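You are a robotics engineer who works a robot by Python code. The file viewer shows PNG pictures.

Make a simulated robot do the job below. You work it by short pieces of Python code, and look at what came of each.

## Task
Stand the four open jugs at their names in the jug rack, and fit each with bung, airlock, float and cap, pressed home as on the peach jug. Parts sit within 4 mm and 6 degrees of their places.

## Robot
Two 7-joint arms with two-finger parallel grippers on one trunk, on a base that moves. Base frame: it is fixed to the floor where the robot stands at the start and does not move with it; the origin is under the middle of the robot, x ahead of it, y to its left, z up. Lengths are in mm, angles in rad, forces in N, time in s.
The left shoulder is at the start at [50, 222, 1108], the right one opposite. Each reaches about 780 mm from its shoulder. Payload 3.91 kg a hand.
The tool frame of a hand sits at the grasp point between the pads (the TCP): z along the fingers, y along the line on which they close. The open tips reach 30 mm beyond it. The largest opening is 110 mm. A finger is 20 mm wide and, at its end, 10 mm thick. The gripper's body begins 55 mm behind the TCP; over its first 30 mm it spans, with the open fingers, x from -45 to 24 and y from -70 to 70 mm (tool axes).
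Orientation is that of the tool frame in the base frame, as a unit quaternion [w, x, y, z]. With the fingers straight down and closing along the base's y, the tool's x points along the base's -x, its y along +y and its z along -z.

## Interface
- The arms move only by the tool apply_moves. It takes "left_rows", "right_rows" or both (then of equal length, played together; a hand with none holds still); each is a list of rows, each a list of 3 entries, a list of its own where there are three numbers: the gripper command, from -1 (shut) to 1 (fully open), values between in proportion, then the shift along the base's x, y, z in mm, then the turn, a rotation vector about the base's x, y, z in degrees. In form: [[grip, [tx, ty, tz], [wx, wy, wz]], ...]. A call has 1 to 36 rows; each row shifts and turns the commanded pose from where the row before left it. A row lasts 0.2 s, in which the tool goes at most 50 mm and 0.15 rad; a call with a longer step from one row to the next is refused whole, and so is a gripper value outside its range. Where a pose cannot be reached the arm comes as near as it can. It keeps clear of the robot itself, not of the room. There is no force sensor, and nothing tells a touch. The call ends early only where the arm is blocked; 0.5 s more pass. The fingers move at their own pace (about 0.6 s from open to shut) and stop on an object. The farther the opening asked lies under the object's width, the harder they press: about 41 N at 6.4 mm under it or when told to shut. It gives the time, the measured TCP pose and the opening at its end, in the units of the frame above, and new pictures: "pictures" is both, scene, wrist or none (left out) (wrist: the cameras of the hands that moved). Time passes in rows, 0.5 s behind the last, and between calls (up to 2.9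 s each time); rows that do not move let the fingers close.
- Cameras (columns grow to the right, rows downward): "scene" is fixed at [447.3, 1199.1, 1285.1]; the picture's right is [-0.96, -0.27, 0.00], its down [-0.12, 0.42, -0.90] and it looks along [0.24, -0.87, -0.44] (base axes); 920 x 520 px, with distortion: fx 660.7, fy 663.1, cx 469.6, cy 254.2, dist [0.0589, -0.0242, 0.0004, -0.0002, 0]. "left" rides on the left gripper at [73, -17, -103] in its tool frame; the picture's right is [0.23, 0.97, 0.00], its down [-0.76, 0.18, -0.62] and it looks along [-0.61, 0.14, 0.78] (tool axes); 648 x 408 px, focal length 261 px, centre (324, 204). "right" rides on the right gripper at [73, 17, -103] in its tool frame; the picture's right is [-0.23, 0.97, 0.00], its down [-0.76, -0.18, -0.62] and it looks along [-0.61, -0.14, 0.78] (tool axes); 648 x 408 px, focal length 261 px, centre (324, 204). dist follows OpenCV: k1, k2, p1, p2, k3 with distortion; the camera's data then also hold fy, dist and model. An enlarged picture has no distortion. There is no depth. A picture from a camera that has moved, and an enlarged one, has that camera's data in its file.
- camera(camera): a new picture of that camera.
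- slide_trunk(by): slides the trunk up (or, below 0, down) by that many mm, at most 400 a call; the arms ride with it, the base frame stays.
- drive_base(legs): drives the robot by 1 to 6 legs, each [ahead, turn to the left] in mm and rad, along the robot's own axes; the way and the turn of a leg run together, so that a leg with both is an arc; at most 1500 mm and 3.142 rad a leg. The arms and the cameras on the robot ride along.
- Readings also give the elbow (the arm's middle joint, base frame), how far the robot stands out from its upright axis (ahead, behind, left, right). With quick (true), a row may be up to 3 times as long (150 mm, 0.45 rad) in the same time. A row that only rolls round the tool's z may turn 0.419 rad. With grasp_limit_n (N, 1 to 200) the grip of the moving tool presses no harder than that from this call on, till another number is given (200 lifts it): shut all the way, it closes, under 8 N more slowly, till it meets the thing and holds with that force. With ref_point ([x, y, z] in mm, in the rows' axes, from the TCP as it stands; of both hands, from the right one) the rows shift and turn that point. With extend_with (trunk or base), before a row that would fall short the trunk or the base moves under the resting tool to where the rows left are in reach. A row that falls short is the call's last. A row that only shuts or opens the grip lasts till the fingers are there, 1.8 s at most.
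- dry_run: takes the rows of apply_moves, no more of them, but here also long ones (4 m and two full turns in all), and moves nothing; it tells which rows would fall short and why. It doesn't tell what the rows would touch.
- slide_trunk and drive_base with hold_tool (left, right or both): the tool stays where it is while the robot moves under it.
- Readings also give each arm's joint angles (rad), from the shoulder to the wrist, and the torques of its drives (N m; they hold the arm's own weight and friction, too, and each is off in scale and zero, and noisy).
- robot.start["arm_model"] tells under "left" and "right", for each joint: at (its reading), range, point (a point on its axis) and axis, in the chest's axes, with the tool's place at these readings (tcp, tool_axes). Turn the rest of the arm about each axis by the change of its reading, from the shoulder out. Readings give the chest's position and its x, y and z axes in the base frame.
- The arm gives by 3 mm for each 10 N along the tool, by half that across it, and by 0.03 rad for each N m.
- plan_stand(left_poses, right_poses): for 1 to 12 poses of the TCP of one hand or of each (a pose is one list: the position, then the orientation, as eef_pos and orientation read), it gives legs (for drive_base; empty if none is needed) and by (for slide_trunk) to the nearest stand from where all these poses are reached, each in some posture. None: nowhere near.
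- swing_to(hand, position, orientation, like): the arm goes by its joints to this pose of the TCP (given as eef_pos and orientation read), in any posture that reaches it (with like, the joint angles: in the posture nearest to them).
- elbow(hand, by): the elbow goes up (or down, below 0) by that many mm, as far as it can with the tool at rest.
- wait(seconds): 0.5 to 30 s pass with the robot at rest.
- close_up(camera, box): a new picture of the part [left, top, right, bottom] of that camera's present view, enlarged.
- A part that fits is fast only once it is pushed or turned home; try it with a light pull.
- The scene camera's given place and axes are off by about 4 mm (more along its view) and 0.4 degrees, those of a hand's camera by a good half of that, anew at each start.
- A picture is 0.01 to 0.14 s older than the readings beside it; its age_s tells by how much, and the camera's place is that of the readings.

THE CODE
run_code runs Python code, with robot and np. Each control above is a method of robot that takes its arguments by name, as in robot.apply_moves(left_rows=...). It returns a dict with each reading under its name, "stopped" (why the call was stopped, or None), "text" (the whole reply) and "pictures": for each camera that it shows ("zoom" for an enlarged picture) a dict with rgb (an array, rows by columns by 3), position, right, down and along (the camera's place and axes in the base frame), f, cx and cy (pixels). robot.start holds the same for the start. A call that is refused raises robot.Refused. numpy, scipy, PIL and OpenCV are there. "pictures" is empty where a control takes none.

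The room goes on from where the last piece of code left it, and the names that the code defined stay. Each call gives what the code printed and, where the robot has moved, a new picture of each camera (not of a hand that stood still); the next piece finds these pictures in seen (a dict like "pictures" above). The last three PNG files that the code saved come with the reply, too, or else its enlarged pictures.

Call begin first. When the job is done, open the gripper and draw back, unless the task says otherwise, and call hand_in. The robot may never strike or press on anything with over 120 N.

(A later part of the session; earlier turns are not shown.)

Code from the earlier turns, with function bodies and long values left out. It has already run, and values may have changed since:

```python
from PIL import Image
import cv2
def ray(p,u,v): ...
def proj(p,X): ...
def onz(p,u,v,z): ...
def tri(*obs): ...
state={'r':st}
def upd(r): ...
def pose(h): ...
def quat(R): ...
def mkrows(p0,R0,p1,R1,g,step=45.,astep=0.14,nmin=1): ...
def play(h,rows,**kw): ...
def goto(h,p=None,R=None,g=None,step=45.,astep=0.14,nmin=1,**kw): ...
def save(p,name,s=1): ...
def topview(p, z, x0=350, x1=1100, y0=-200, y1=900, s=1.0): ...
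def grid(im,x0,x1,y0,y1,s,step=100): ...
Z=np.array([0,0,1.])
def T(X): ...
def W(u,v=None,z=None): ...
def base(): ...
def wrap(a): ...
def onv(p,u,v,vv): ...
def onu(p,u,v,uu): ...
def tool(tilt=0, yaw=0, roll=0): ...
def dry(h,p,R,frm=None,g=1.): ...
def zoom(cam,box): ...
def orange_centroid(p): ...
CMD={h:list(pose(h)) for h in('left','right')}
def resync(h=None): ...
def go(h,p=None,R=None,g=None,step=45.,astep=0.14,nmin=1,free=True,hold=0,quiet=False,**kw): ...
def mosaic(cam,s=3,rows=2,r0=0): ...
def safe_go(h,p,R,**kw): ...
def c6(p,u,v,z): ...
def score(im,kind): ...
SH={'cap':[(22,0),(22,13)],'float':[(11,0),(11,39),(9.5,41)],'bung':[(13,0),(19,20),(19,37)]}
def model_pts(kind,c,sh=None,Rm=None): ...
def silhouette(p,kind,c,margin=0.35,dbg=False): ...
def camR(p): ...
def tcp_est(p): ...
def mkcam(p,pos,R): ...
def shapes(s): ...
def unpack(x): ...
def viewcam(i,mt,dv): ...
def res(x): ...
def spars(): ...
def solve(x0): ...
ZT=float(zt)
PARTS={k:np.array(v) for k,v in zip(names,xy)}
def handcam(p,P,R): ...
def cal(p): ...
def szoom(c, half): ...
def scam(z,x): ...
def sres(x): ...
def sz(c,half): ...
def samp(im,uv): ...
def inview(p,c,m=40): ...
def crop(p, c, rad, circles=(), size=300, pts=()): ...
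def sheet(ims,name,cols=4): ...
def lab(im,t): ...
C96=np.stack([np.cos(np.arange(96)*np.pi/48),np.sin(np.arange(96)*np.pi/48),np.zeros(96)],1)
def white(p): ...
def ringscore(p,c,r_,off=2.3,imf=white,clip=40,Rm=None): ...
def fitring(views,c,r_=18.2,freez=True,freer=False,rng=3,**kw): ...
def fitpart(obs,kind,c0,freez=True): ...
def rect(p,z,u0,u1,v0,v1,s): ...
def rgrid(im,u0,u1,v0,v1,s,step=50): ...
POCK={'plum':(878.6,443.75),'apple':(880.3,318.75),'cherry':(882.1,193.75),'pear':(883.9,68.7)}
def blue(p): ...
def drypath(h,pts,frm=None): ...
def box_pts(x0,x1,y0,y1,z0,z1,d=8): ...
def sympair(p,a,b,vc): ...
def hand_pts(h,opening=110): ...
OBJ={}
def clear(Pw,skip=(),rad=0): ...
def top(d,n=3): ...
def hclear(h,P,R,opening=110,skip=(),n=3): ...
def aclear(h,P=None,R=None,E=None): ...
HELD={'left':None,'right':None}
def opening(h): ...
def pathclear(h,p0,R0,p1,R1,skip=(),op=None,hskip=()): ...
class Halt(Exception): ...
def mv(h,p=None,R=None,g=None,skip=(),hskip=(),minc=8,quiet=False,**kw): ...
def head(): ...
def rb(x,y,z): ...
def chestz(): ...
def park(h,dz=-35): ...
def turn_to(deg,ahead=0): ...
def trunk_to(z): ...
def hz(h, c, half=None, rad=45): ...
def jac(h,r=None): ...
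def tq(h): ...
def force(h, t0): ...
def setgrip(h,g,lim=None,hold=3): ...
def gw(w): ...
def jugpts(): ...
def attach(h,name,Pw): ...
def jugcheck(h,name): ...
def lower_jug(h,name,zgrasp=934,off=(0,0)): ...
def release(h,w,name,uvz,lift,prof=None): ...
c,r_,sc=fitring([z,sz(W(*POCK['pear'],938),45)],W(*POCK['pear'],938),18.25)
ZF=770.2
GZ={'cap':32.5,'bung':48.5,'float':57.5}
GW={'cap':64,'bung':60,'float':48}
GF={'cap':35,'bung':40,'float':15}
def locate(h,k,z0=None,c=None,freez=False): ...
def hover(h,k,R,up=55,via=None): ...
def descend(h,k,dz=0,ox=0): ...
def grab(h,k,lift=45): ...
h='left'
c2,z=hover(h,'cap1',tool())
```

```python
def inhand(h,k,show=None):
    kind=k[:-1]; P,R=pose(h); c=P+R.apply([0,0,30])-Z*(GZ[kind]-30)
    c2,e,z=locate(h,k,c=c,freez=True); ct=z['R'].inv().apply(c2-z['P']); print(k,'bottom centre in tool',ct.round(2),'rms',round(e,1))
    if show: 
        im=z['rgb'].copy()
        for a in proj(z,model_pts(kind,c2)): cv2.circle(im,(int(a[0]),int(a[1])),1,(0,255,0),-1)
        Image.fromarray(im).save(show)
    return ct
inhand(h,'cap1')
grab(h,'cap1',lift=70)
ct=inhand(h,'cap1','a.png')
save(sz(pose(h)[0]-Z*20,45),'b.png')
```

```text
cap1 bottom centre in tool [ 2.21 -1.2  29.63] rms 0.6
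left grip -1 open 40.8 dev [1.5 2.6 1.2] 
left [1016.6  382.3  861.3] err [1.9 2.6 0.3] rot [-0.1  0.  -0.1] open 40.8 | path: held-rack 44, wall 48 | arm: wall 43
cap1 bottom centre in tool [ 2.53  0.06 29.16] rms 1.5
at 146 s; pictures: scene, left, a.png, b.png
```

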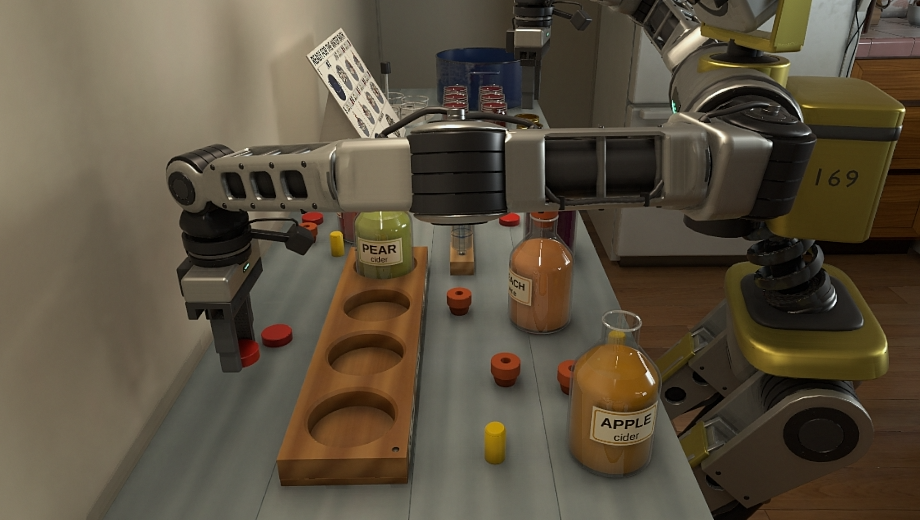

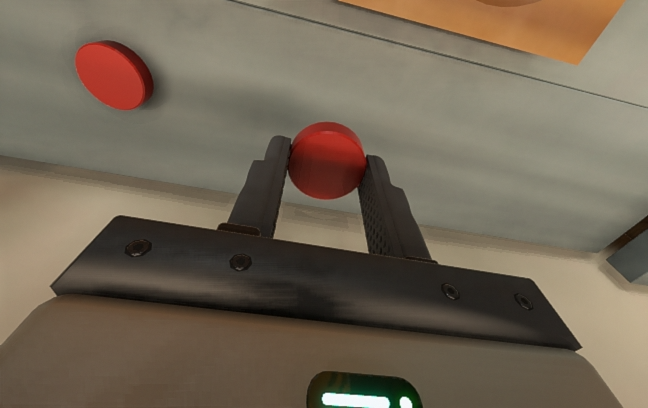

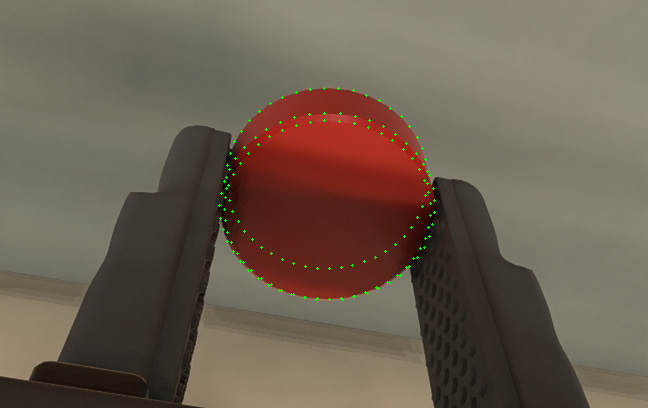

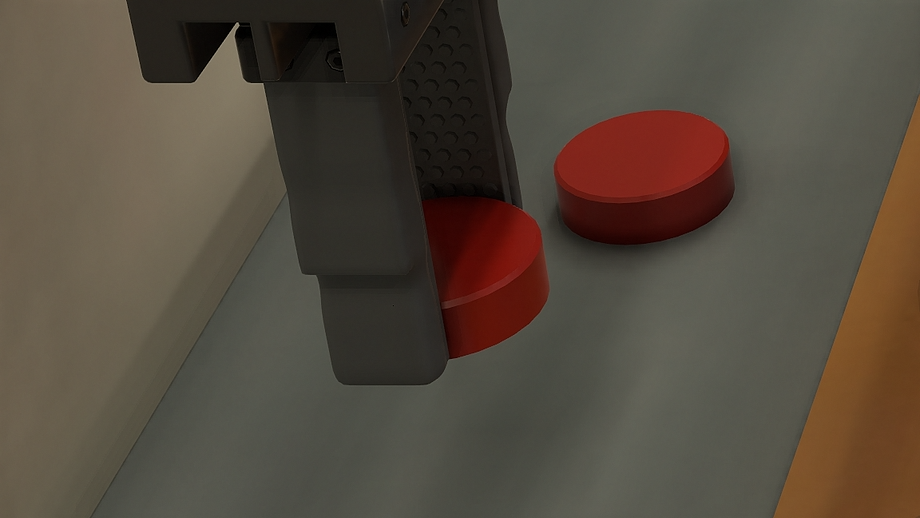

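```python
def armok(h,dz,minc=20):
    # clearance if the hand and elbow sink by dz
    P,R=pose(h); d=aclear(h,P-Z*dz,R,np.array(state['r'][h+'_elbow'])-Z*dz*0.7)
    d.pop('wall',None)
    if HELD[h]: d.pop(HELD[h][0],None)
    if min(d.values())<minc: raise Halt('arm: '+top(d))
def putdown(h,k,uv,R=None,zg=None,via=None,up=60):
    kind=k[:-1]; R=R or CMD[h][1]; c=W(*uv,ZT); P=c+Z*(GZ[kind]-30)-R.apply([0,0,30])
    if zg is not None: P[2]=zg
    zv=via or CMD[h][0][2]
    mv(h,[P[0],P[1],zv],R,free=False); armok(h,zv-P[2])
    mv(h,P+Z*12,skip=('table',),hskip=('table',),free=False,step=20,quiet=True)
    t1=tq(h); mv(h,P-Z*0.3,skip=('table',),hskip=('table',),free=False,step=5,quiet=True); print('down',T(pose(h)[0]).round(1),'F',force(h,t1).round(1))
    setgrip(h,gw(GW[kind]),hold=3); HELD[h]=None; OBJ[k]=(*uv,ZT,*OBJ[k][3:])
    mv(h,CMD[h][0]+Z*up,skip=(k,'table'),step=20)
    c2,e,z=locate(h,k); OBJ[k]=(*T(c2)[:2],ZT,*OBJ[k][3:]); print(k,'now',T(c2).round(1),round(e,1))
mv(h,CMD[h][0]+Z*30,free=False)
putdown(h,'cap1',(745,565),zg=791.5)
mv(h,CMD[h][0]+Z*50)
c2,z=hover(h,'cap2',tool(),via=900); armok(h,55)
descend(h,'cap2'); inhand(h,'cap2'); zg=CMD[h][0][2]
grab(h,'cap2',lift=100); inhand(h,'cap2')
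```

```text
left [1016.9  381.6  892.6] err [2.1 1.9 1.6] rot [-0.1  0.2  0. ] open 40.8 | path: wall 48, held-rack 55 | arm: wall 43
left [744.7 564.3 890.3] err [-0.3 -0.7 -0.7] rot [-0.1  0.   0. ] open 40.8 | path: wall 48, held-rack 63 | arm: apple 100
down [746.3 566.7 790.9] F [-0.1 -0.3 -0.4]
left grip 0.16 open 63.6 dev [ 1.4  1.7 -0.2] 
left [747.4 565.  851.6] err [2.4 0.  0.4] rot [-0.1  0.2  0. ] open 63.6 | path: float1 38, apple 40 | arm: apple 102
cap1 now [745.2 566.4 760.7] 1.0
left [745.1 565.8 900.8] err [-0.6  0.7 -0.5] rot [-0.1 -0.   0. ] open 63.6 | path: float1 48, cap1 49 | arm: apple 102
left [1021.8  235.6  898.9] err [ 1.8  1.6 -1.1] rot [ 0.   0.  -0.1] open 63.6 | path: wall 43, rack 74 | arm: wall 38
left [1019.1  233.1  848.6] err [-0.9 -0.9  0.4] rot [ 0.   0.  -0.1] open 63.6 | path: wall 42, table 58 | arm: wall 41
cap2 seen [1020.9  233.4  760.7] moved [ 0.9 -0.6  0. ] rms 1.6
left [1021.3  234.8  793.2] err [0.1 0.7 0.4] rot [ 0.   0.  -0.1] open 63.6 | path: wall 42, rack 60 | arm: wall 39
cap2 bottom centre in tool [ 1.41 -1.06 31.6 ] rms 1.2
left grip -1 open 41.7 dev [0.2 0.6 0.5] 
left [1021.   235.4  893.5] err [-0.2  1.2  0.7] rot [ 0.   0.  -0.1] open 41.7 | path: wall 42, held-rack 50 | arm: wall 39
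cap2 bottom centre in tool [ 1.67 -0.02 31.04] rms 1.5
at 166 s; pictures: scene, left, 397_zoom.png, 402_zoom.png, 406_zoom.png
```

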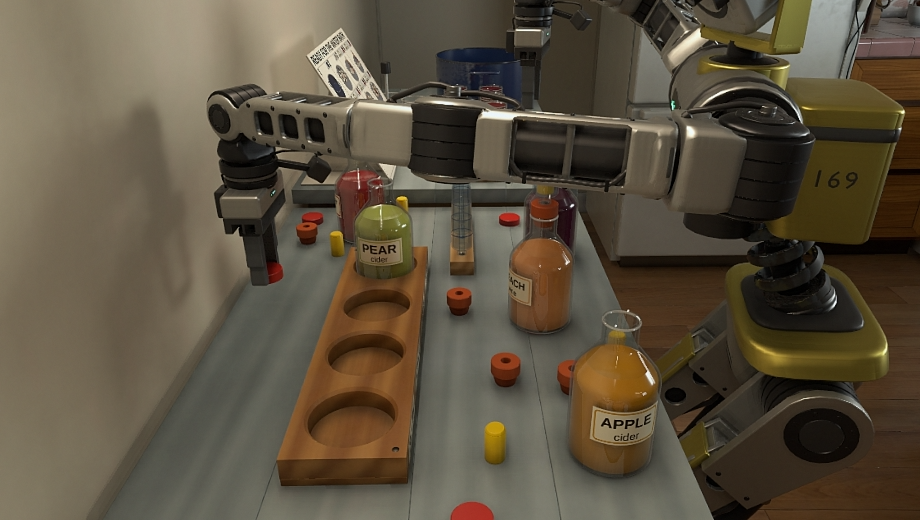

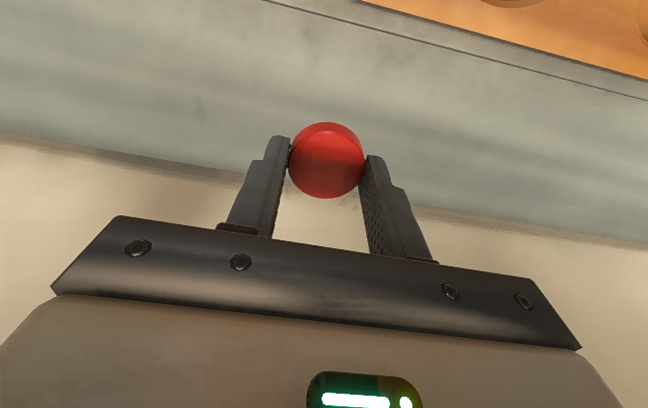

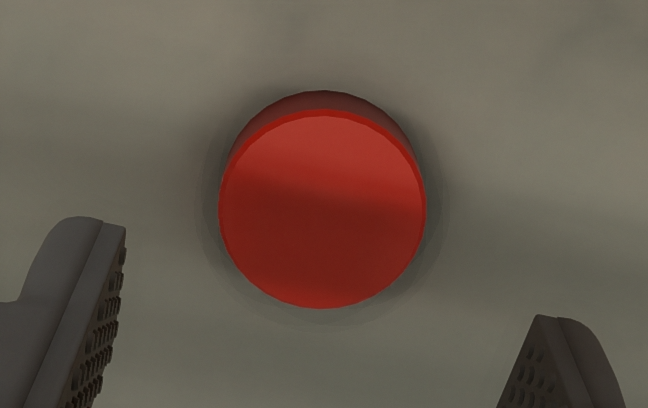

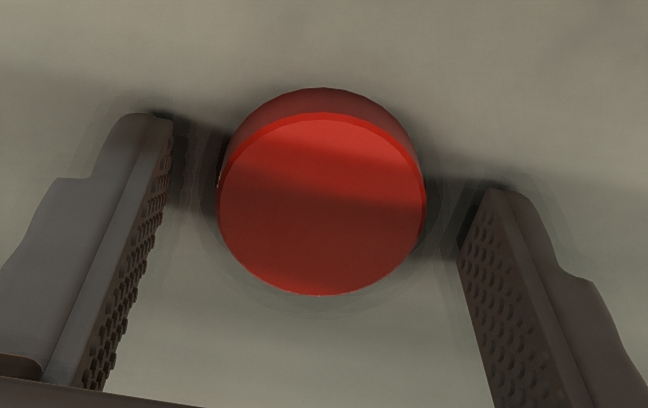

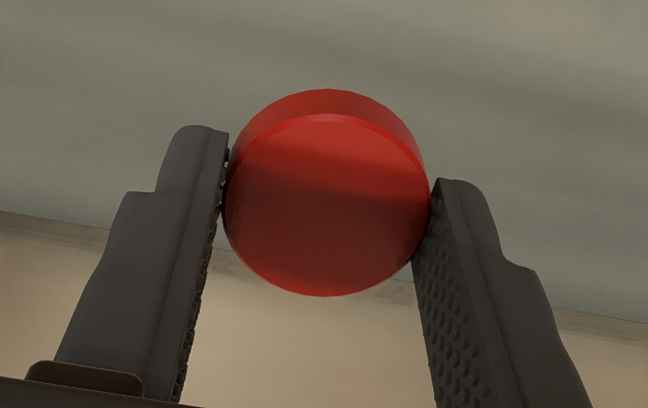

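```python
putdown(h,'cap2',(745,640),zg=zg)
mv(h,W(780,420,960))
mv(h,W(790,330,940),tool(0,0,90))
mv(h,W(790,280,930),tool(0,0,180))
print(state['r']['left_joint angles'],T(state['r']['left_elbow']))
c2,z=hover(h,'bung3',tool(0,0,180),via=930); save(z,'a.png')
P,R=pose(h); print(top(aclear(h,P-Z*55,R,np.array(state['r'][h+'_elbow'])-Z*40)))
```

```text
left [743.5 641.5 893.1] err [-1.5  1.5  0.3] rot [-0.  -0.1 -0.1] open 41.7 | path: wall 42, held-rack 64 | arm: apple 102
down [745.  639.4 792.9] F [-0.7  1.   4.8]
left grip 0.16 open 64.7 dev [-0.4 -0.5 -0.1] 
left [743.3 639.1 853. ] err [-1.7 -0.9  0.5] rot [ 0.1 -0.1 -0.1] open 64.7 | path: cap1 10, ltable 28 | arm: apple 100
cap2 now [744.  638.7 760.7] 1.3
left [777.3 419.5 960.8] err [-2.7 -0.5  0.8] rot [0.3 0.1 0.2] open 64.7 | path: ltable 39, cap1 50 | arm: apple 93
left [790.  329.6 939.3] err [ 0.  -0.4 -0.7] rot [-0.3 -0.   0.4] open 64.7 | path: peach 106, rack 114 | arm: apple 98
left [791.6 279.1 930.4] err [ 1.6 -0.9  0.4] rot [0.1 0.1 0.1] open 64.7 | path: peach 99, rack 104 | arm: apple 98
[2.039, 0.766, -1.958, 1.998, -1.285, 1.395, 1.372] [ 716.28  556.52 1167.5 ]
left [763.  158.5 929.7] err [ 0.9  0.1 -0.3] rot [0.4 0.1 0.2] open 59.5 | path: peach 52, pear 80 | arm: peach 92
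left [764.1 160.6 864.3] err [2.  2.3 0.1] rot [ 0.   0.  -0.1] open 59.5 | path: peach 52, rack 52 | arm: peach 58
bung3 seen [762.8 158.7 760.7] moved [0.8 0.4 0. ] rms 0.3
peach 50, apple 87, pear 94
at 182 s; pictures: scene, left, a.png
```

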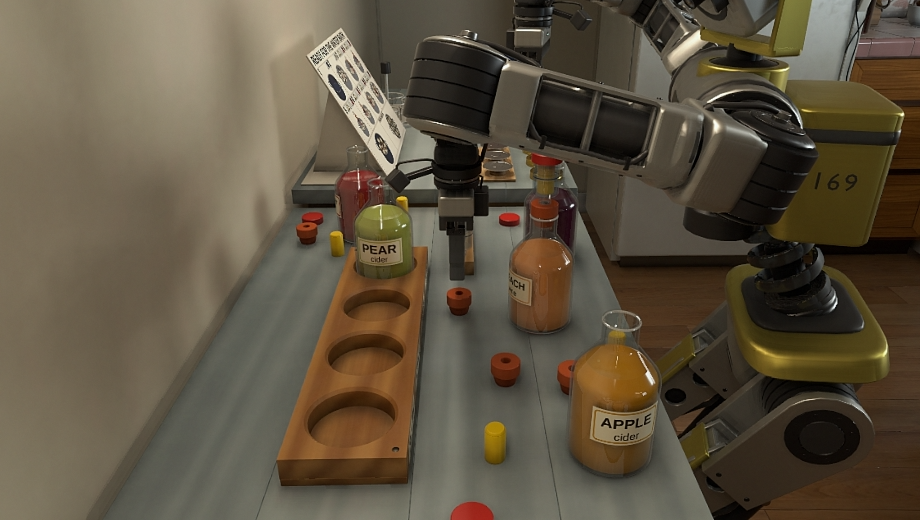

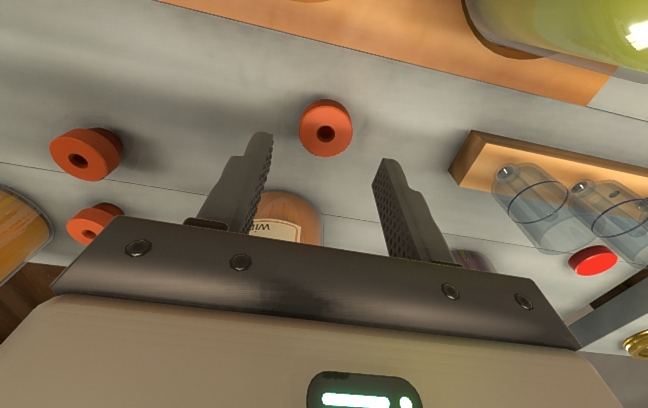

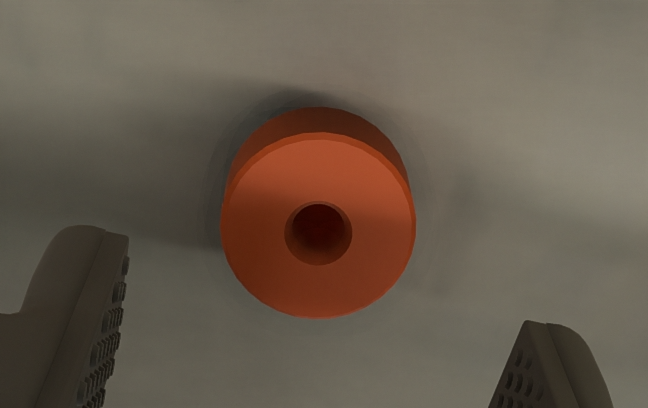

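```python
AV=[hz(h,W(760,-10,830),rad=75)]
descend(h,'bung3'); inhand(h,'bung3'); zg=CMD[h][0][2]
AV.append(hz(h,W(760,0,830),rad=70))
grab(h,'bung3',lift=90); inhand(h,'bung3')
mv(h,W(790,300,900),free=False)
mv(h,W(800,360,900),tool(0,0,90),free=False)
mv(h,W(790,395,900),tool(0,0,0),free=False)
putdown(h,'bung3',(765,395),zg=zg)
save(AV[0],'a.png',1.5);save(AV[1],'b.png',1.5)
```

```text
left [761.4 159.1 808.8] err [ 0.6  1.  -0.3] rot [ 0.   0.  -0.2] open 59.5 | path: peach 26, rack 37 | arm: peach 49
bung3 bottom centre in tool [ 1.8   0.83 49.35] rms 0.4
left grip -1 open 36.6 dev [ 0.7  0.9 -0.1] 
left [759.4 158.8 900.3] err [-1.5  0.7  1.2] rot [ 0.   0.  -0.2] open 36.6 | path: peach 26, held-rack 27 | arm: peach 70
Traceback (most recent call last):
  File "code38", line 4, in <module>
    grab(h,'bung3',lift=90); inhand(h,'bung3')
                             ~~~~~~^^^^^^^^^^^
  File "code35", line 3, in inhand
    c2,e,z=locate(h,k,c=c,freez=True); ct=z['R'].inv().apply(c2-z['P']); print(k,'bottom centre in tool',ct.round(2),'rms',round(e,1))
           ~~~~~~^^^^^^^^^^^^^^^^^^^^
  File "code34", line 5, in locate
    if s_ is None: save(z,'a.png'); raise Halt('no outline for '+k)
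                                    ^^^^^^^^^^^^^^^^^^^^^^^^^^^^^^^
Halt: no outline for bung3
at 187 s; pictures: scene, left, a.png
```

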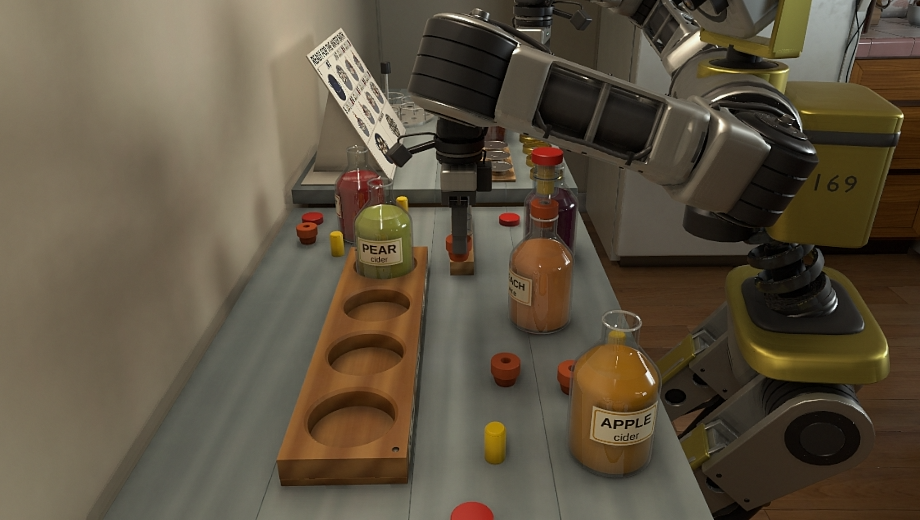

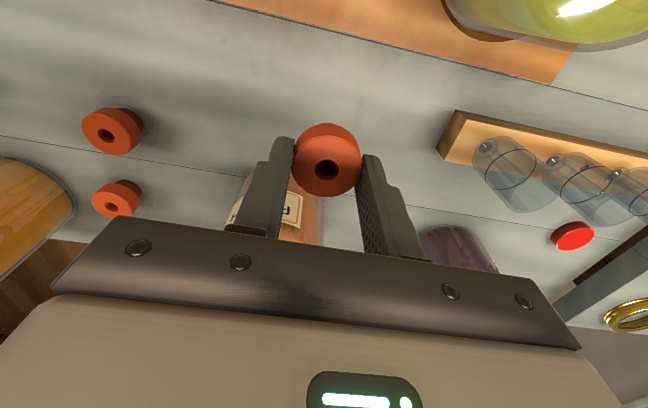

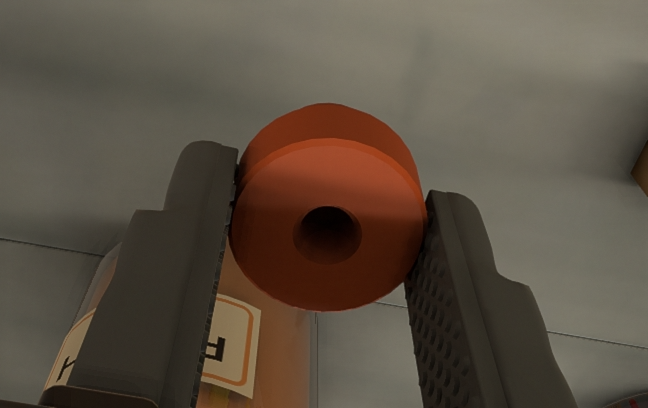

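```python
mv(h,W(790,300,900),free=False)
mv(h,W(800,360,900),tool(0,0,90),free=False)
mv(h,W(790,395,900),tool(0,0,0),free=False)
putdown(h,'bung3',(765,395),zg=zg)
save(AV[0],'a.png',1.5);save(AV[1],'b.png',1.5)
```

```text
left [788.2 298.8 896.7] err [-1.8 -1.2 -3.3] rot [ 0.   0.  -0.2] open 36.6 | path: peach 51, held-rack 56 | arm: apple 97
left [800.6 358.9 899.4] err [ 0.6 -1.1 -0.6] rot [-0.2  0.  -0.2] open 36.4 | path: held-rack 56, rack 74 | arm: apple 93
left [789.1 393.8 900.4] err [-0.9 -1.2  0.4] rot [ 0.1  0.1 -0.3] open 35.8 | path: held-rack 56, rack 74 | arm: apple 91
left [763.2 393.7 900.5] err [-1.8 -1.3  0.5] rot [ 0.2 -0.1  0. ] open 35.8 | path: held-rack 56, rack 74 | arm: apple 92
down [764.9 395.3 809.1] F [-1.7  2.5  7.7]
left grip 0.09 open 60.0 dev [-0.2 -0.3  0.3] 
left [763.8 392.7 868.6] err [-1.2 -2.3 -0.2] rot [ 0.2 -0.1  0. ] open 60.0 | path: rack 33, float1 36 | arm: apple 88
bung3 now [763.1 394.3 760.7] 0.3
at 199 s; pictures: scene, left, a.png, b.png
```

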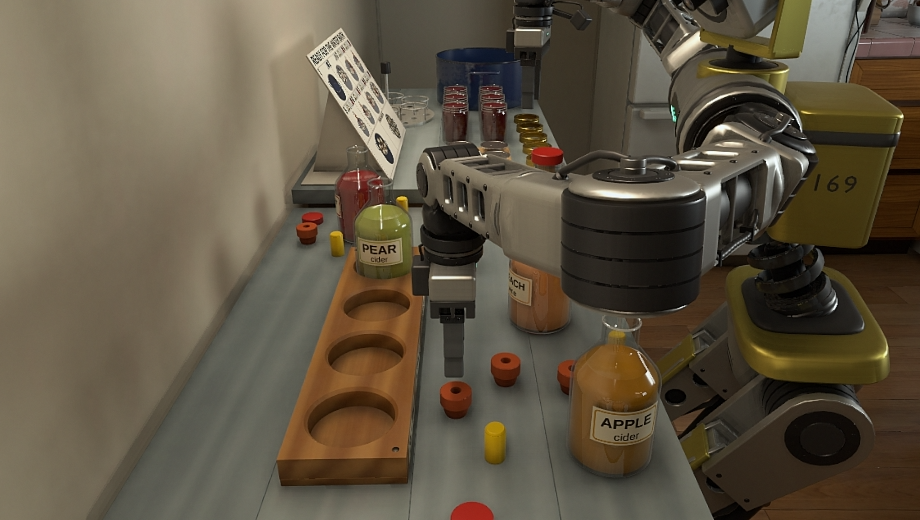

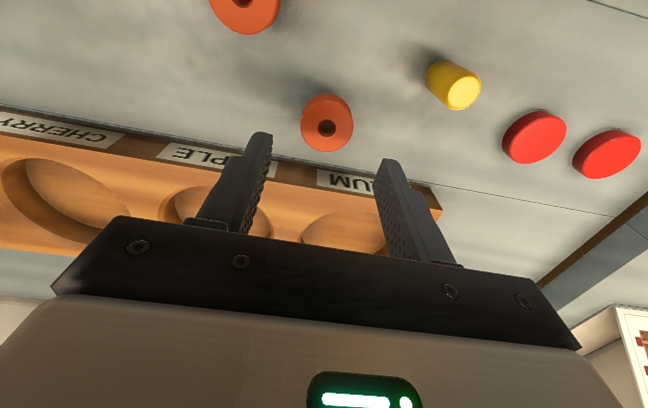

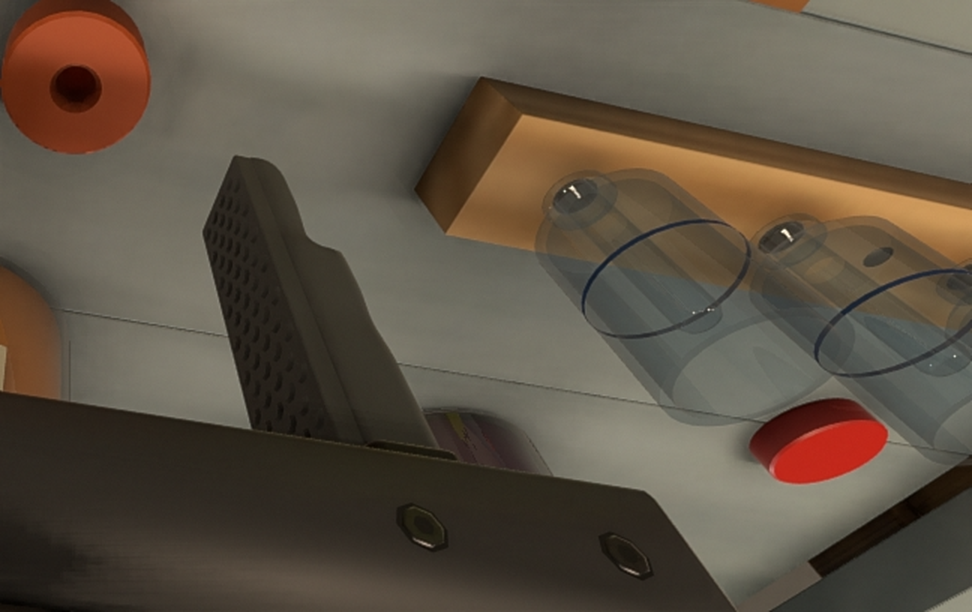

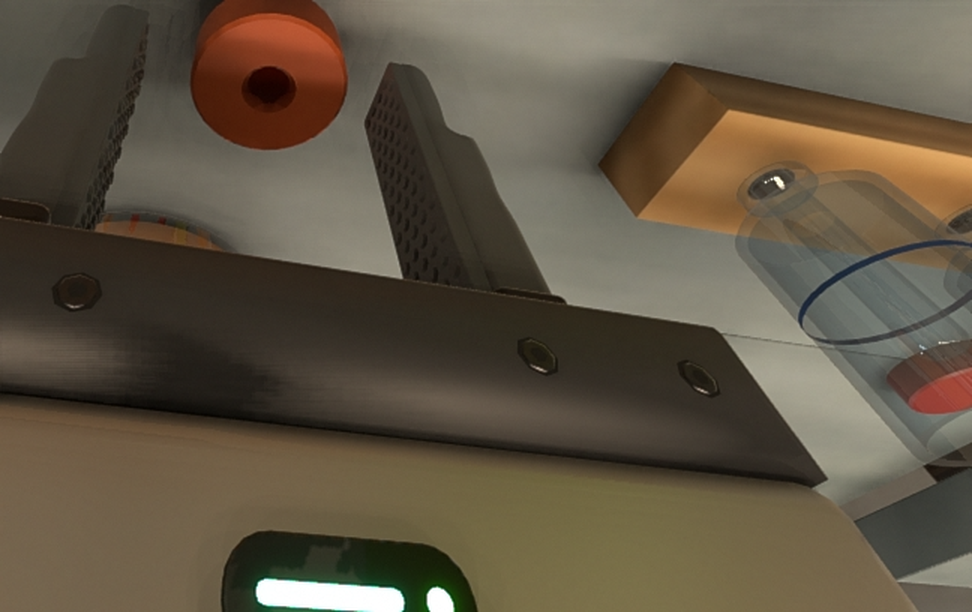

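```python
mv(h,CMD[h][0]+Z*110)
park('left'); trunk_to(1130); turn_to(13)
h='right'
def over_jug(h,name,R=None):
    R=R or tool(); c=W(*OBJ[name][:2],OBJ[name][2]+167.3)
    mv(h,c+Z*80,R,g=gw(68),hold=1)
    z=hz(h,c); c2,r_,sc=fitring([z],c,18.25,freez=False); print(name,T(c2),'moved',T(c2-c),sc)
    state['rel']=(c2,CMD[h][0]-z['P']); return c2,z
def take_jug(h,name,lift=20):
    c2,off=state['rel']
    mv(h,c2+off+Z*45,skip=(name,),free=False,quiet=True)
    mv(h,c2+off+Z*6,skip=(name,),step=15,free=False); zg=CMD[h][0][2]
    t0=tq(h); setgrip(h,-1,lim=60)
    attach(h,name,jugpts()+c2-Z*167.3)
    mv(h,CMD[h][0]+Z*lift,hskip=('table','rack'),step=7,free=False); print('load',force(h,t0)); return zg
mv(h,W(860,-100,1060),tool())
c2,z=over_jug(h,'cherry')
lb=hz(h,W(990,-120,810),rad=50)
sheet([crop(z,c2,40,[(c2,18.25)],400)[0]],'a.png',1)
```

```text
left [764.1 395.4 978.8] err [-0.6  1.1  0.1] rot [ 0.1 -0.1  0. ] open 60.0 | path: bung3 47, rack 54 | arm: apple 96
left [ 764.4  395.4 1034. ] err [-0.1  0.8  1. ] rot [ 0.1 -0.1  0. ] open 60.0 | path: apple 145, float1 153 | arm: apple 100
left [ 771.9  412.  1033.5] err [ 1.5 -0.6  0.5] rot [ 0.   0.1 -0.3] open 60.0 | path: apple 162, peach 173 | arm: apple 102
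chest 1125.6 None
base [375.13 205.01] 12.91870663848883 None
right [ 860.2  -98.  1057.9] err [ 0.2  2.  -2.1] rot [-0.1 -0.1  0.2] open 65.6 | path: cherry 117, pear 132 | arm: plum 155
right [ 949.8 -128.6 1006.2] err [-0.3  3.7 -1.8] rot [-0.1  0.1  0.2] open 67.7 | path: cherry 50, wall 113 | arm: wall 110
cherry [ 950.48 -130.81  927.96] moved [0.4  1.45 0.  ] 40.0
at 207 s; pictures: scene, right, left, a.png
```

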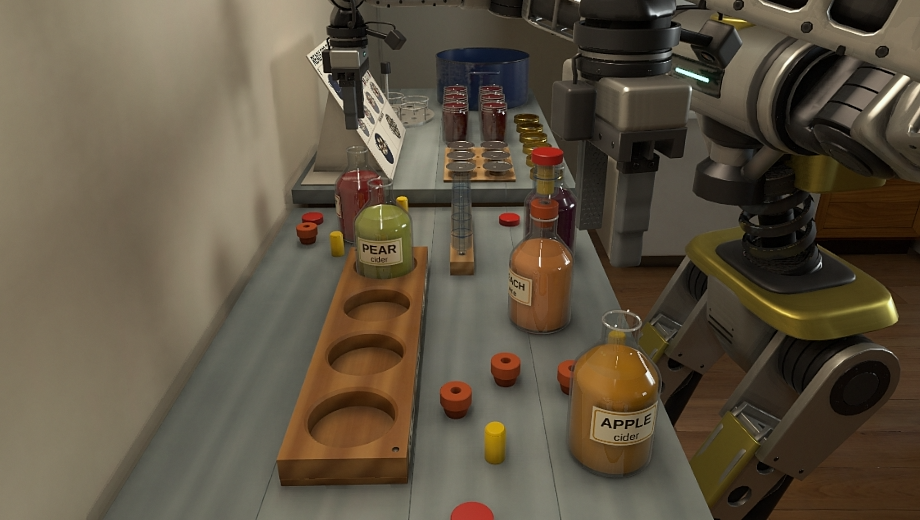

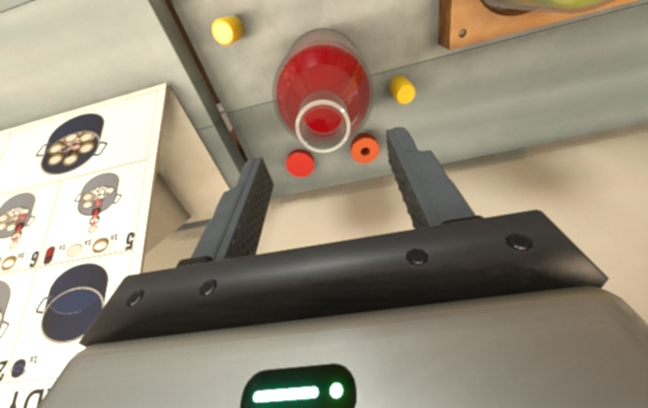

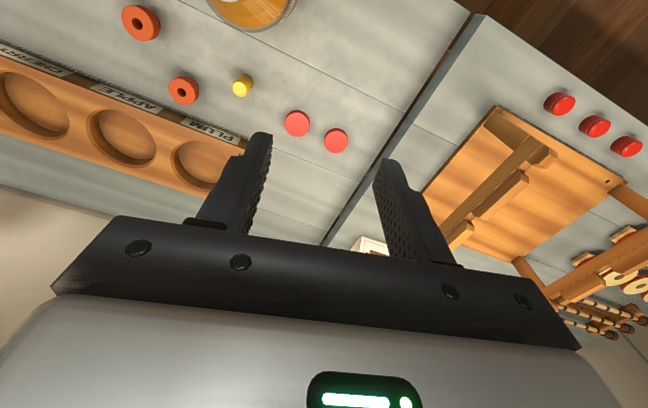

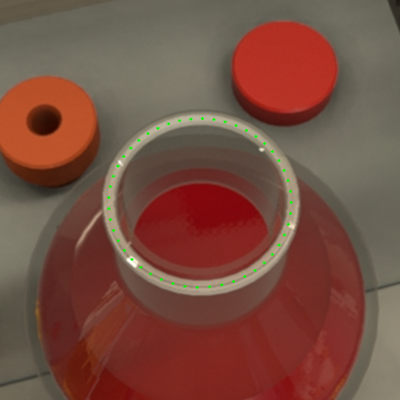

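```python
def ringscore(p,c,r_,off=2.3,imf=white,clip=60,Rm=None):
    Cc=C96 if Rm is None else C96@Rm.T
    uv=proj(p,Cc*r_+c); t=np.roll(uv,-1,0)-np.roll(uv,1,0); n=np.stack([t[:,1],-t[:,0]],1)
    sc=np.linalg.norm(t,axis=1).max()/(2*r_*np.pi/48); n=n/np.linalg.norm(n,axis=1)[:,None]*off*sc
    im=imf(p); s=np.mean([samp(im,uv+k*n) for k in(-.5,-.33,-.17,0,.17,.33,.5)],0)-0.25*(samp(im,uv+n)+samp(im,uv-n)+samp(im,uv+.75*n)+samp(im,uv-.75*n))
    return np.mean(np.nan_to_num(clip*np.tanh(s/clip)))
c3,r_,sc=fitring([z],c2,18.25,freez=False,freer=True); print(T(c3),r_,sc)
state['rel']=(c3,state['rel'][1])
zg=take_jug(h,'cherry')
zc=zg+68
mv(h,[*CMD[h][0][:2],zc],step=15,free=False,hskip=('table',))
mv(h,W(995,10,zc),step=20,free=False,hold=1)
mv(h,W(995,125,zc),step=20,free=False,hold=1)
mv(h,W(940,194,zc),step=20,free=False,hold=1)
mv(h,W(*POCK['cherry'],zc),step=15,free=False,hold=2)
c=jugcheck(h,'cherry')
```

```text
[ 950.3  -130.98  927.96] 18.309396290164237 44.8934440612793
right [ 950.  -132.8  934.5] err [-1.5  0.8 -1.1] rot [-0.1 -0.   0.1] open 67.7 | path: wall 111, float3 111 | arm: wall 110
right grip -1 open 38.9 dev [-0.5  1.8  0.5] 
right [ 950.6 -133.6  953.9] err [-0.9  0.  -1.7] rot [-0.2  0.1  0.1] open 38.9 | path: held-float3 37, held-bung4 40 | arm: wall 109
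load [  0.02   0.43 -10.5 ]
right [ 951.5 -135.3 1004.3] err [ 0.1 -1.7  0.7] rot [-0.2  0.1  0.1] open 38.9 | path: held-float3 37, held-bung4 40 | arm: wall 108
right [ 995.4   10.2 1003.2] err [ 0.4  0.2 -0.4] rot [-0.2  0.1  0.1] open 38.9 | path: held-float3 27, held-rack 32 | arm: wall 64
right [ 994.3  124.5 1004.7] err [-0.7 -0.5  1.1] rot [-0.2  0.1  0.1] open 38.9 | path: held-pear 19, held-float3 27 | arm: wall 65
right [ 937.4  194.  1003.7] err [-2.6  0.   0.1] rot [-0.2  0.1  0.1] open 38.9 | path: held-pear 31, held-rack 32 | arm: wall 122
right [ 881.7  195.2 1002.4] err [-0.4  1.4 -1.2] rot [-0.2 -0.   0.1] open 38.9 | path: held-rack 32, held-pear 34 | arm: plum 155
mouth in tool [ 0.34 -0.03  7.22] world [880.43 195.13 995.06] 42.4514045715332
at 220 s; pictures: scene, right, a.png
```

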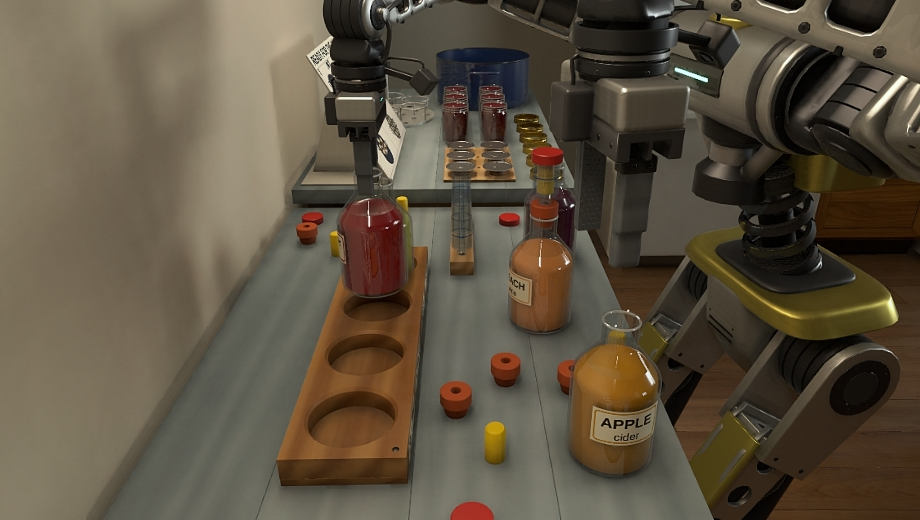

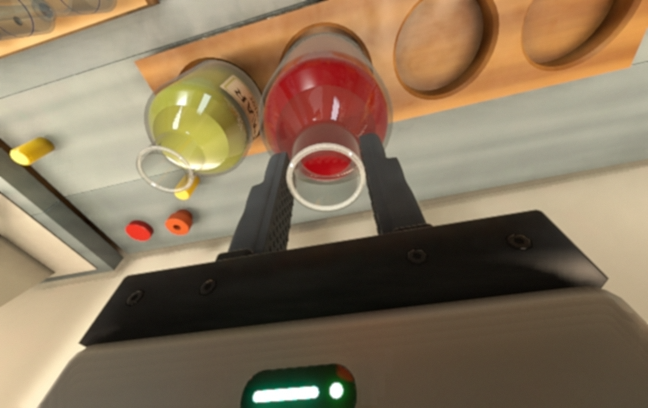

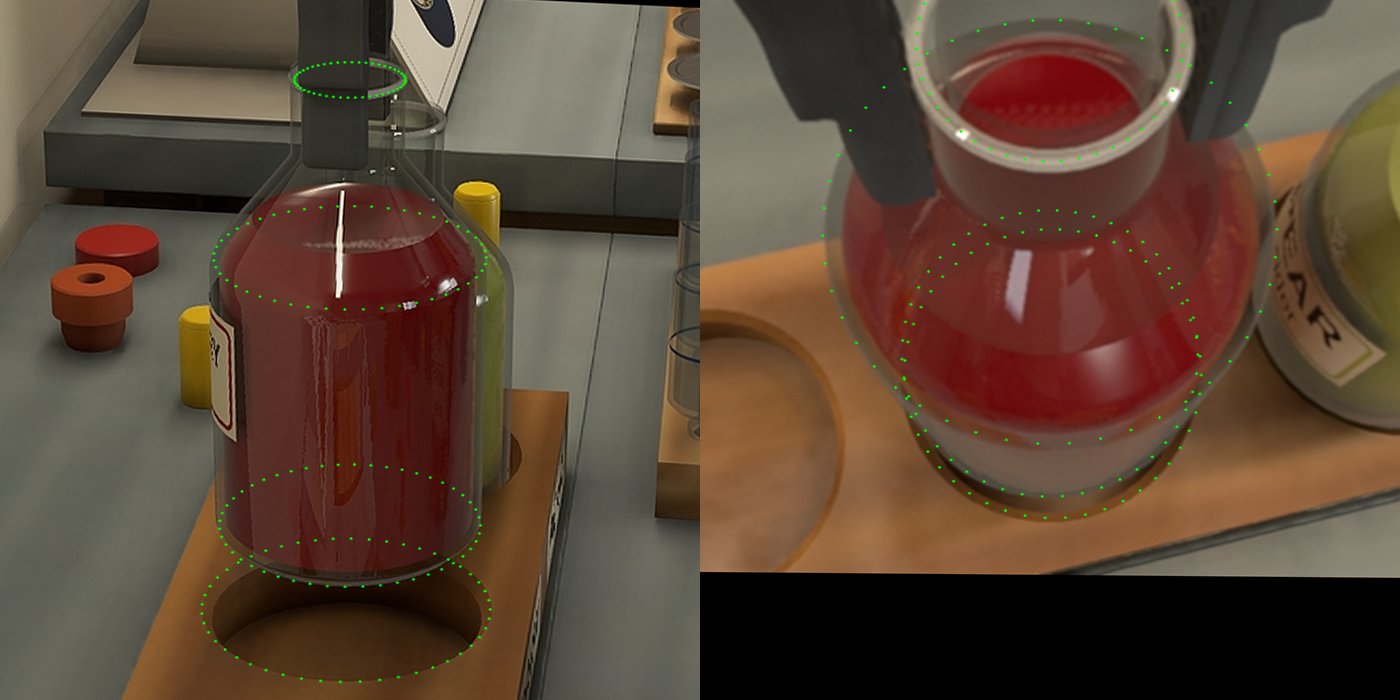

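```python
lower_jug(h,'cherry',zgrasp=zg-0.5,off=(1.0,-0.7))
release(h,66,'cherry',(*POCK['cherry'],ZF),70)
z=hz(h,W(*POCK['cherry'],938)); c,r_,sc=fitring([z,sz(W(*POCK['cherry'],938),45)],W(*POCK['cherry'],938),18.3); print(T(c),sc)
mv(h,W(900,-100,1010))
for k,tl in (('bung4',15),('bung4',20),('cap3',20),('cap3',25),('cap3',30),('float3',0)):
    R=tool(tl); P=W(*PARTS[k],ZT+GZ[k[:-1]]-30)-R.apply([0,0,30])
    print(k,tl,drypath(h,[(P+Z*60,R),(P,R)])[:150],hclear(h,P,R,64,(k,'table')))
```

```text
975.7 F [-0.7 -0.5  0.3] dev [-0.3  1.3  0.1]
962.7 F [-1.1 -1.4  1.1] dev [-1.   0.7 -1.8]
949.7 F [-0.4 -1.2 -0. ] dev [-2.  -0.2  0.4]
945.7 F [ 0.1 -1.6 -0.1] dev [ 0.5 -0.3  0.5]
943.2 F [ 0.  -1.4  4.5] dev [0.2 0.3 2.9]
right grip 0.2 open 65.6 dev [-0.3 -1.  -0.3] 
right [ 883.4  194.6 1015.1] err [0.3 1.5 1.9] rot [-0.2  0.1  0.2] open 65.6 | path: pear 51, peach 117 | arm: plum 156
[881.77 193.54 937.88] 31.16201400756836
right [ 899.8 -102.8 1009.3] err [-0.2 -2.8 -0.7] rot [0.1 0.  0.1] open 65.6 | path: pear 42, cherry 44 | arm: plum 153
bung4 15 every row is in reach cap3 34, float3 36, wall 37
bung4 20 every row is in reach float3 32, cap3 34, wall 46
cap3 20 right hand would fall short: row 1, 2 (row 1: joint 7 at its end (1 is at the shoulder); short by 24.0 mm and 0.035 rad; another posture of the arm re bung4 30, wall 34, rtable 37
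cap3 25 right hand would fall short: row 2 (row 2: joint 7 at its end (1 is at the shoulder); short by 58.0 mm and 0.0 rad; another posture of the arm reaches bung4 30, rtable 34, float4 39
cap3 30 every row is in reach float4 26, bung4 30, rtable 31
float3 0 every row is in reach rack 24, bung4 37, pear 43
at 229 s; pictures: scene, right, 502_zoom.png, 503_zoom.png
```

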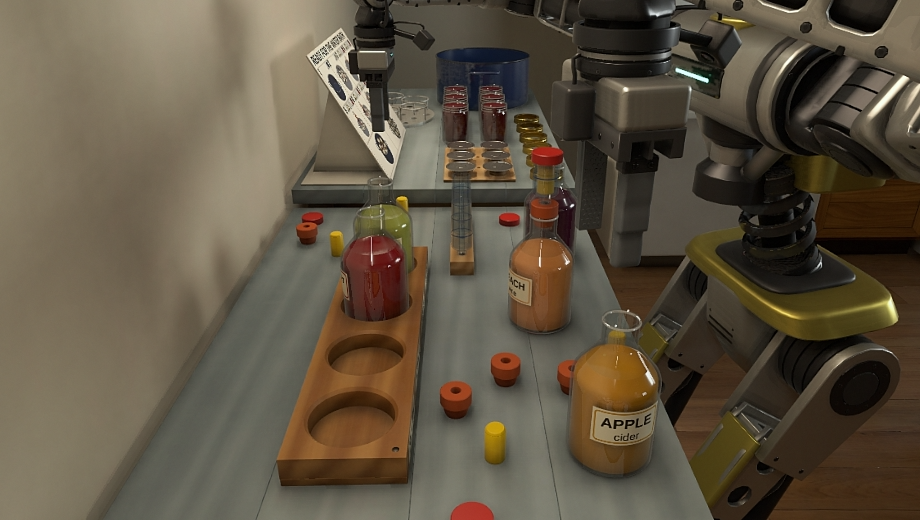

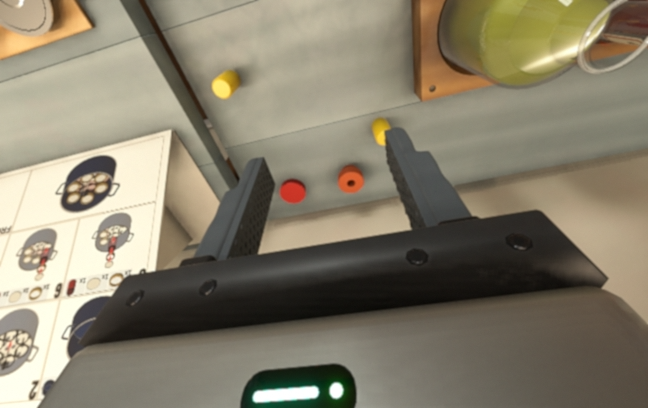

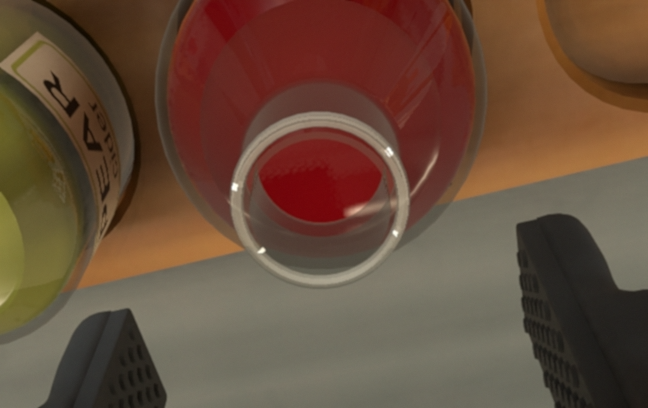

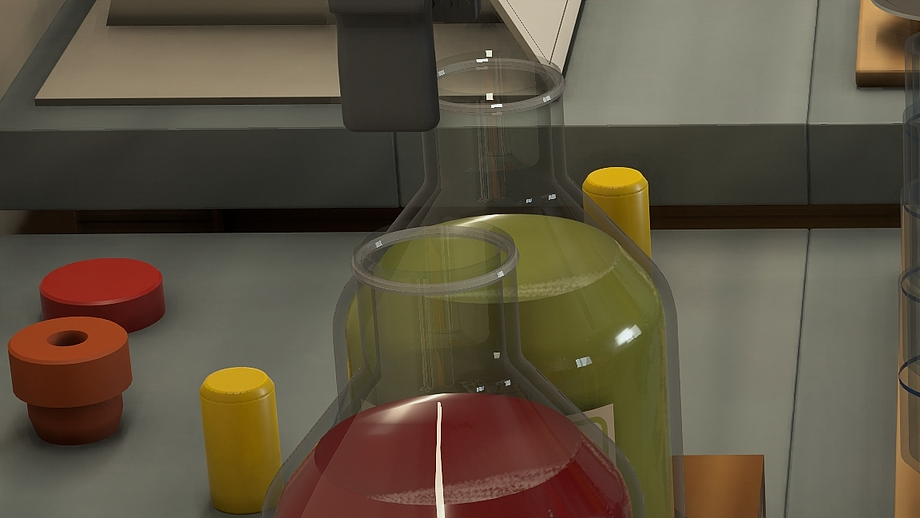

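```python
mv(h,W(900,-120,1050))
trunk_to(1075)
for k,tl,yw in (('bung4',12,-10),('bung4',15,-10),('cap3',15,-15),('cap3',20,-15),('cap3',25,-15)):
    R=tool(tl,yw); P=W(*PARTS[k],ZT+GZ[k[:-1]]-30+3)-R.apply([0,0,30])
    print(k,tl,drypath(h,[(P+Z*60,R),(P,R),(P+Z*60,R),(W(900,-130,860),R),(W(900,-130,790),R)])[:150],hclear(h,P,R,64,(k,'table'),4))
```

```text
right [ 900.5 -122.  1050.8] err [ 0.5 -2.   0.8] rot [-0.  0. -0.] open 65.6 | path: pear 114, poster 152 | arm: plum 155
chest 1077.0 None
bung4 12 every row is in reach wall 29, cap3 35, float3 46, pear 68
bung4 15 every row is in reach wall 34, cap3 35, float3 44, pear 64
cap3 15 every row is in reach wall 21, bung4 27, rtable 37, poster 77
cap3 20 every row is in reach bung4 26, wall 29, rtable 38, float4 72
cap3 25 every row is in reach bung4 25, wall 29, rtable 39, float4 63
at 231 s; pictures: scene, right, left
```

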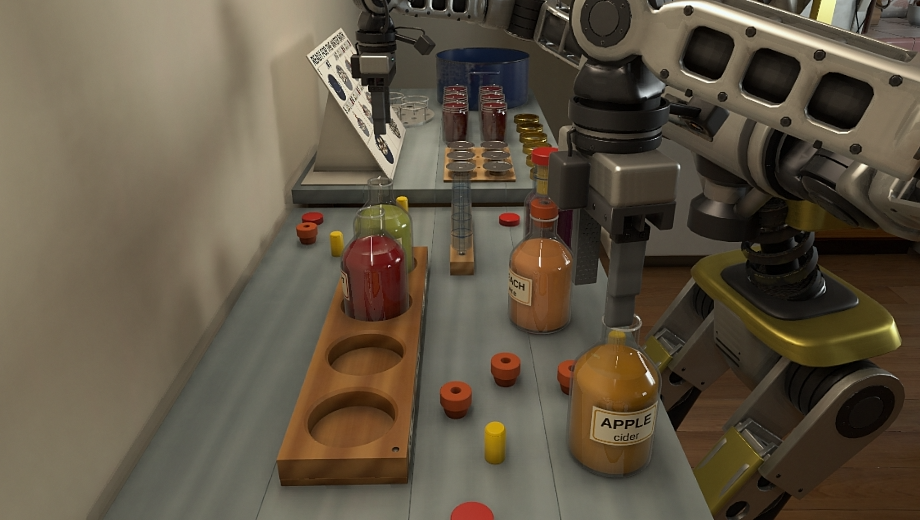

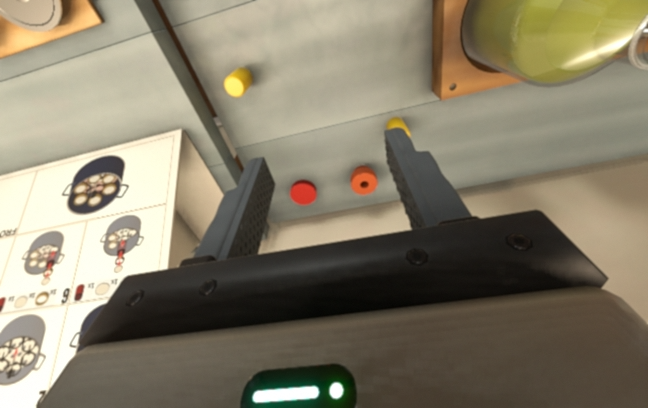

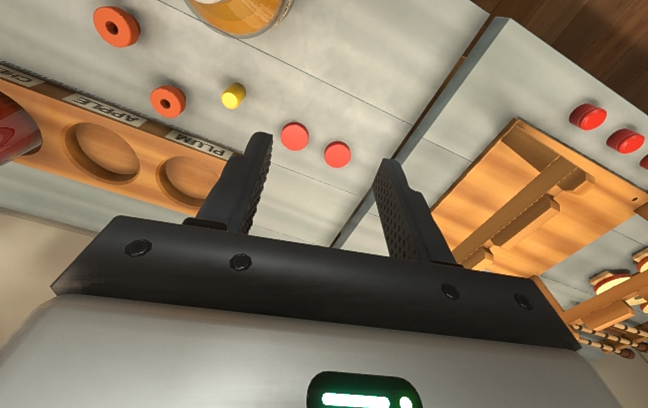

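```python
R=tool(15,-10)
mv(h,W(930,-130,930),R)
c2,z=hover(h,'bung4',R); armok(h,55)
descend(h,'bung4',dz=1); inhand(h,'bung4'); zg=CMD[h][0][2]
grab(h,'bung4',lift=60); inhand(h,'bung4')
putdown(h,'bung4',(935,-125),zg=zg)
R=tool(20,-15)
c2,z=hover(h,'cap3',R,via=880); armok(h,55); save(z,'a.png')
```

```text
right [ 930.9 -127.3  928.1] err [ 0.9  2.7 -1.9] rot [0.2 0.1 0.1] open 65.6 | path: float4 109, float3 111 | arm: plum 105
right [1043.1  -96.8  861. ] err [ 1.7 -0.2 -2.1] rot [ 0.1 -0.1  0.1] open 59.7 | path: wall 34, float3 55 | arm: wall 66
bung4 seen [1050.3  -98.3  760.7] moved [ 1.3 -0.4  0. ] rms 0.4
right [1042.   -94.9  811.1] err [-0.2  1.2  0.6] rot [ 0.1 -0.2  0.2] open 59.7 | path: wall 33, cap3 37 | arm: wall 67
bung4 bottom centre in tool [ 4.49 -1.97 50.65] rms 0.8
right grip -1 open 36.4 dev [0.6 0.2 0.2] 
right [1042.3  -96.1  870.1] err [ 0.1 -0.  -0.4] rot [ 0.  -0.2  0. ] open 36.4 | path: wall 33, held-wall 41 | arm: wall 67
bung4 bottom centre in tool [ 4.37 -0.4  49.27] rms 3.5
right [ 927.6 -121.5  871.2] err [0.2 2.2 0.7] rot [ 0.1 -0.3  0.1] open 36.4 | path: wall 33, held-wall 41 | arm: plum 97
down [ 925.5 -123.2  809.1] F [ 0.2 -0.8 -0. ]
right grip 0.09 open 59.9 dev [-1.9  0.6 -1.1] 
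right [ 926.2 -123.2  871.9] err [-1.2  0.5  1.7] rot [ 0.2 -0.1  0.1] open 59.9 | path: air3 30, air2 36 | arm: plum 96
bung4 now [ 934.4 -124.   760.7] 0.4
right [1053.2 -190.5  879.7] err [ 2.1  0.9 -0.3] rot [ 0.3 -0.2  0. ] open 63.6 | path: wall 29, bung4 49 | arm: wall 70
right [1052.3 -189.5  846.8] err [1.3 1.9 0.4] rot [ 0.3 -0.2  0. ] open 63.6 | path: wall 28, rtable 45 | arm: wall 71
cap3 seen [1060.9 -192.5  760.7] moved [-0.1  1.5  0. ] rms 1.3
at 245 s; pictures: scene, right, a.png
```

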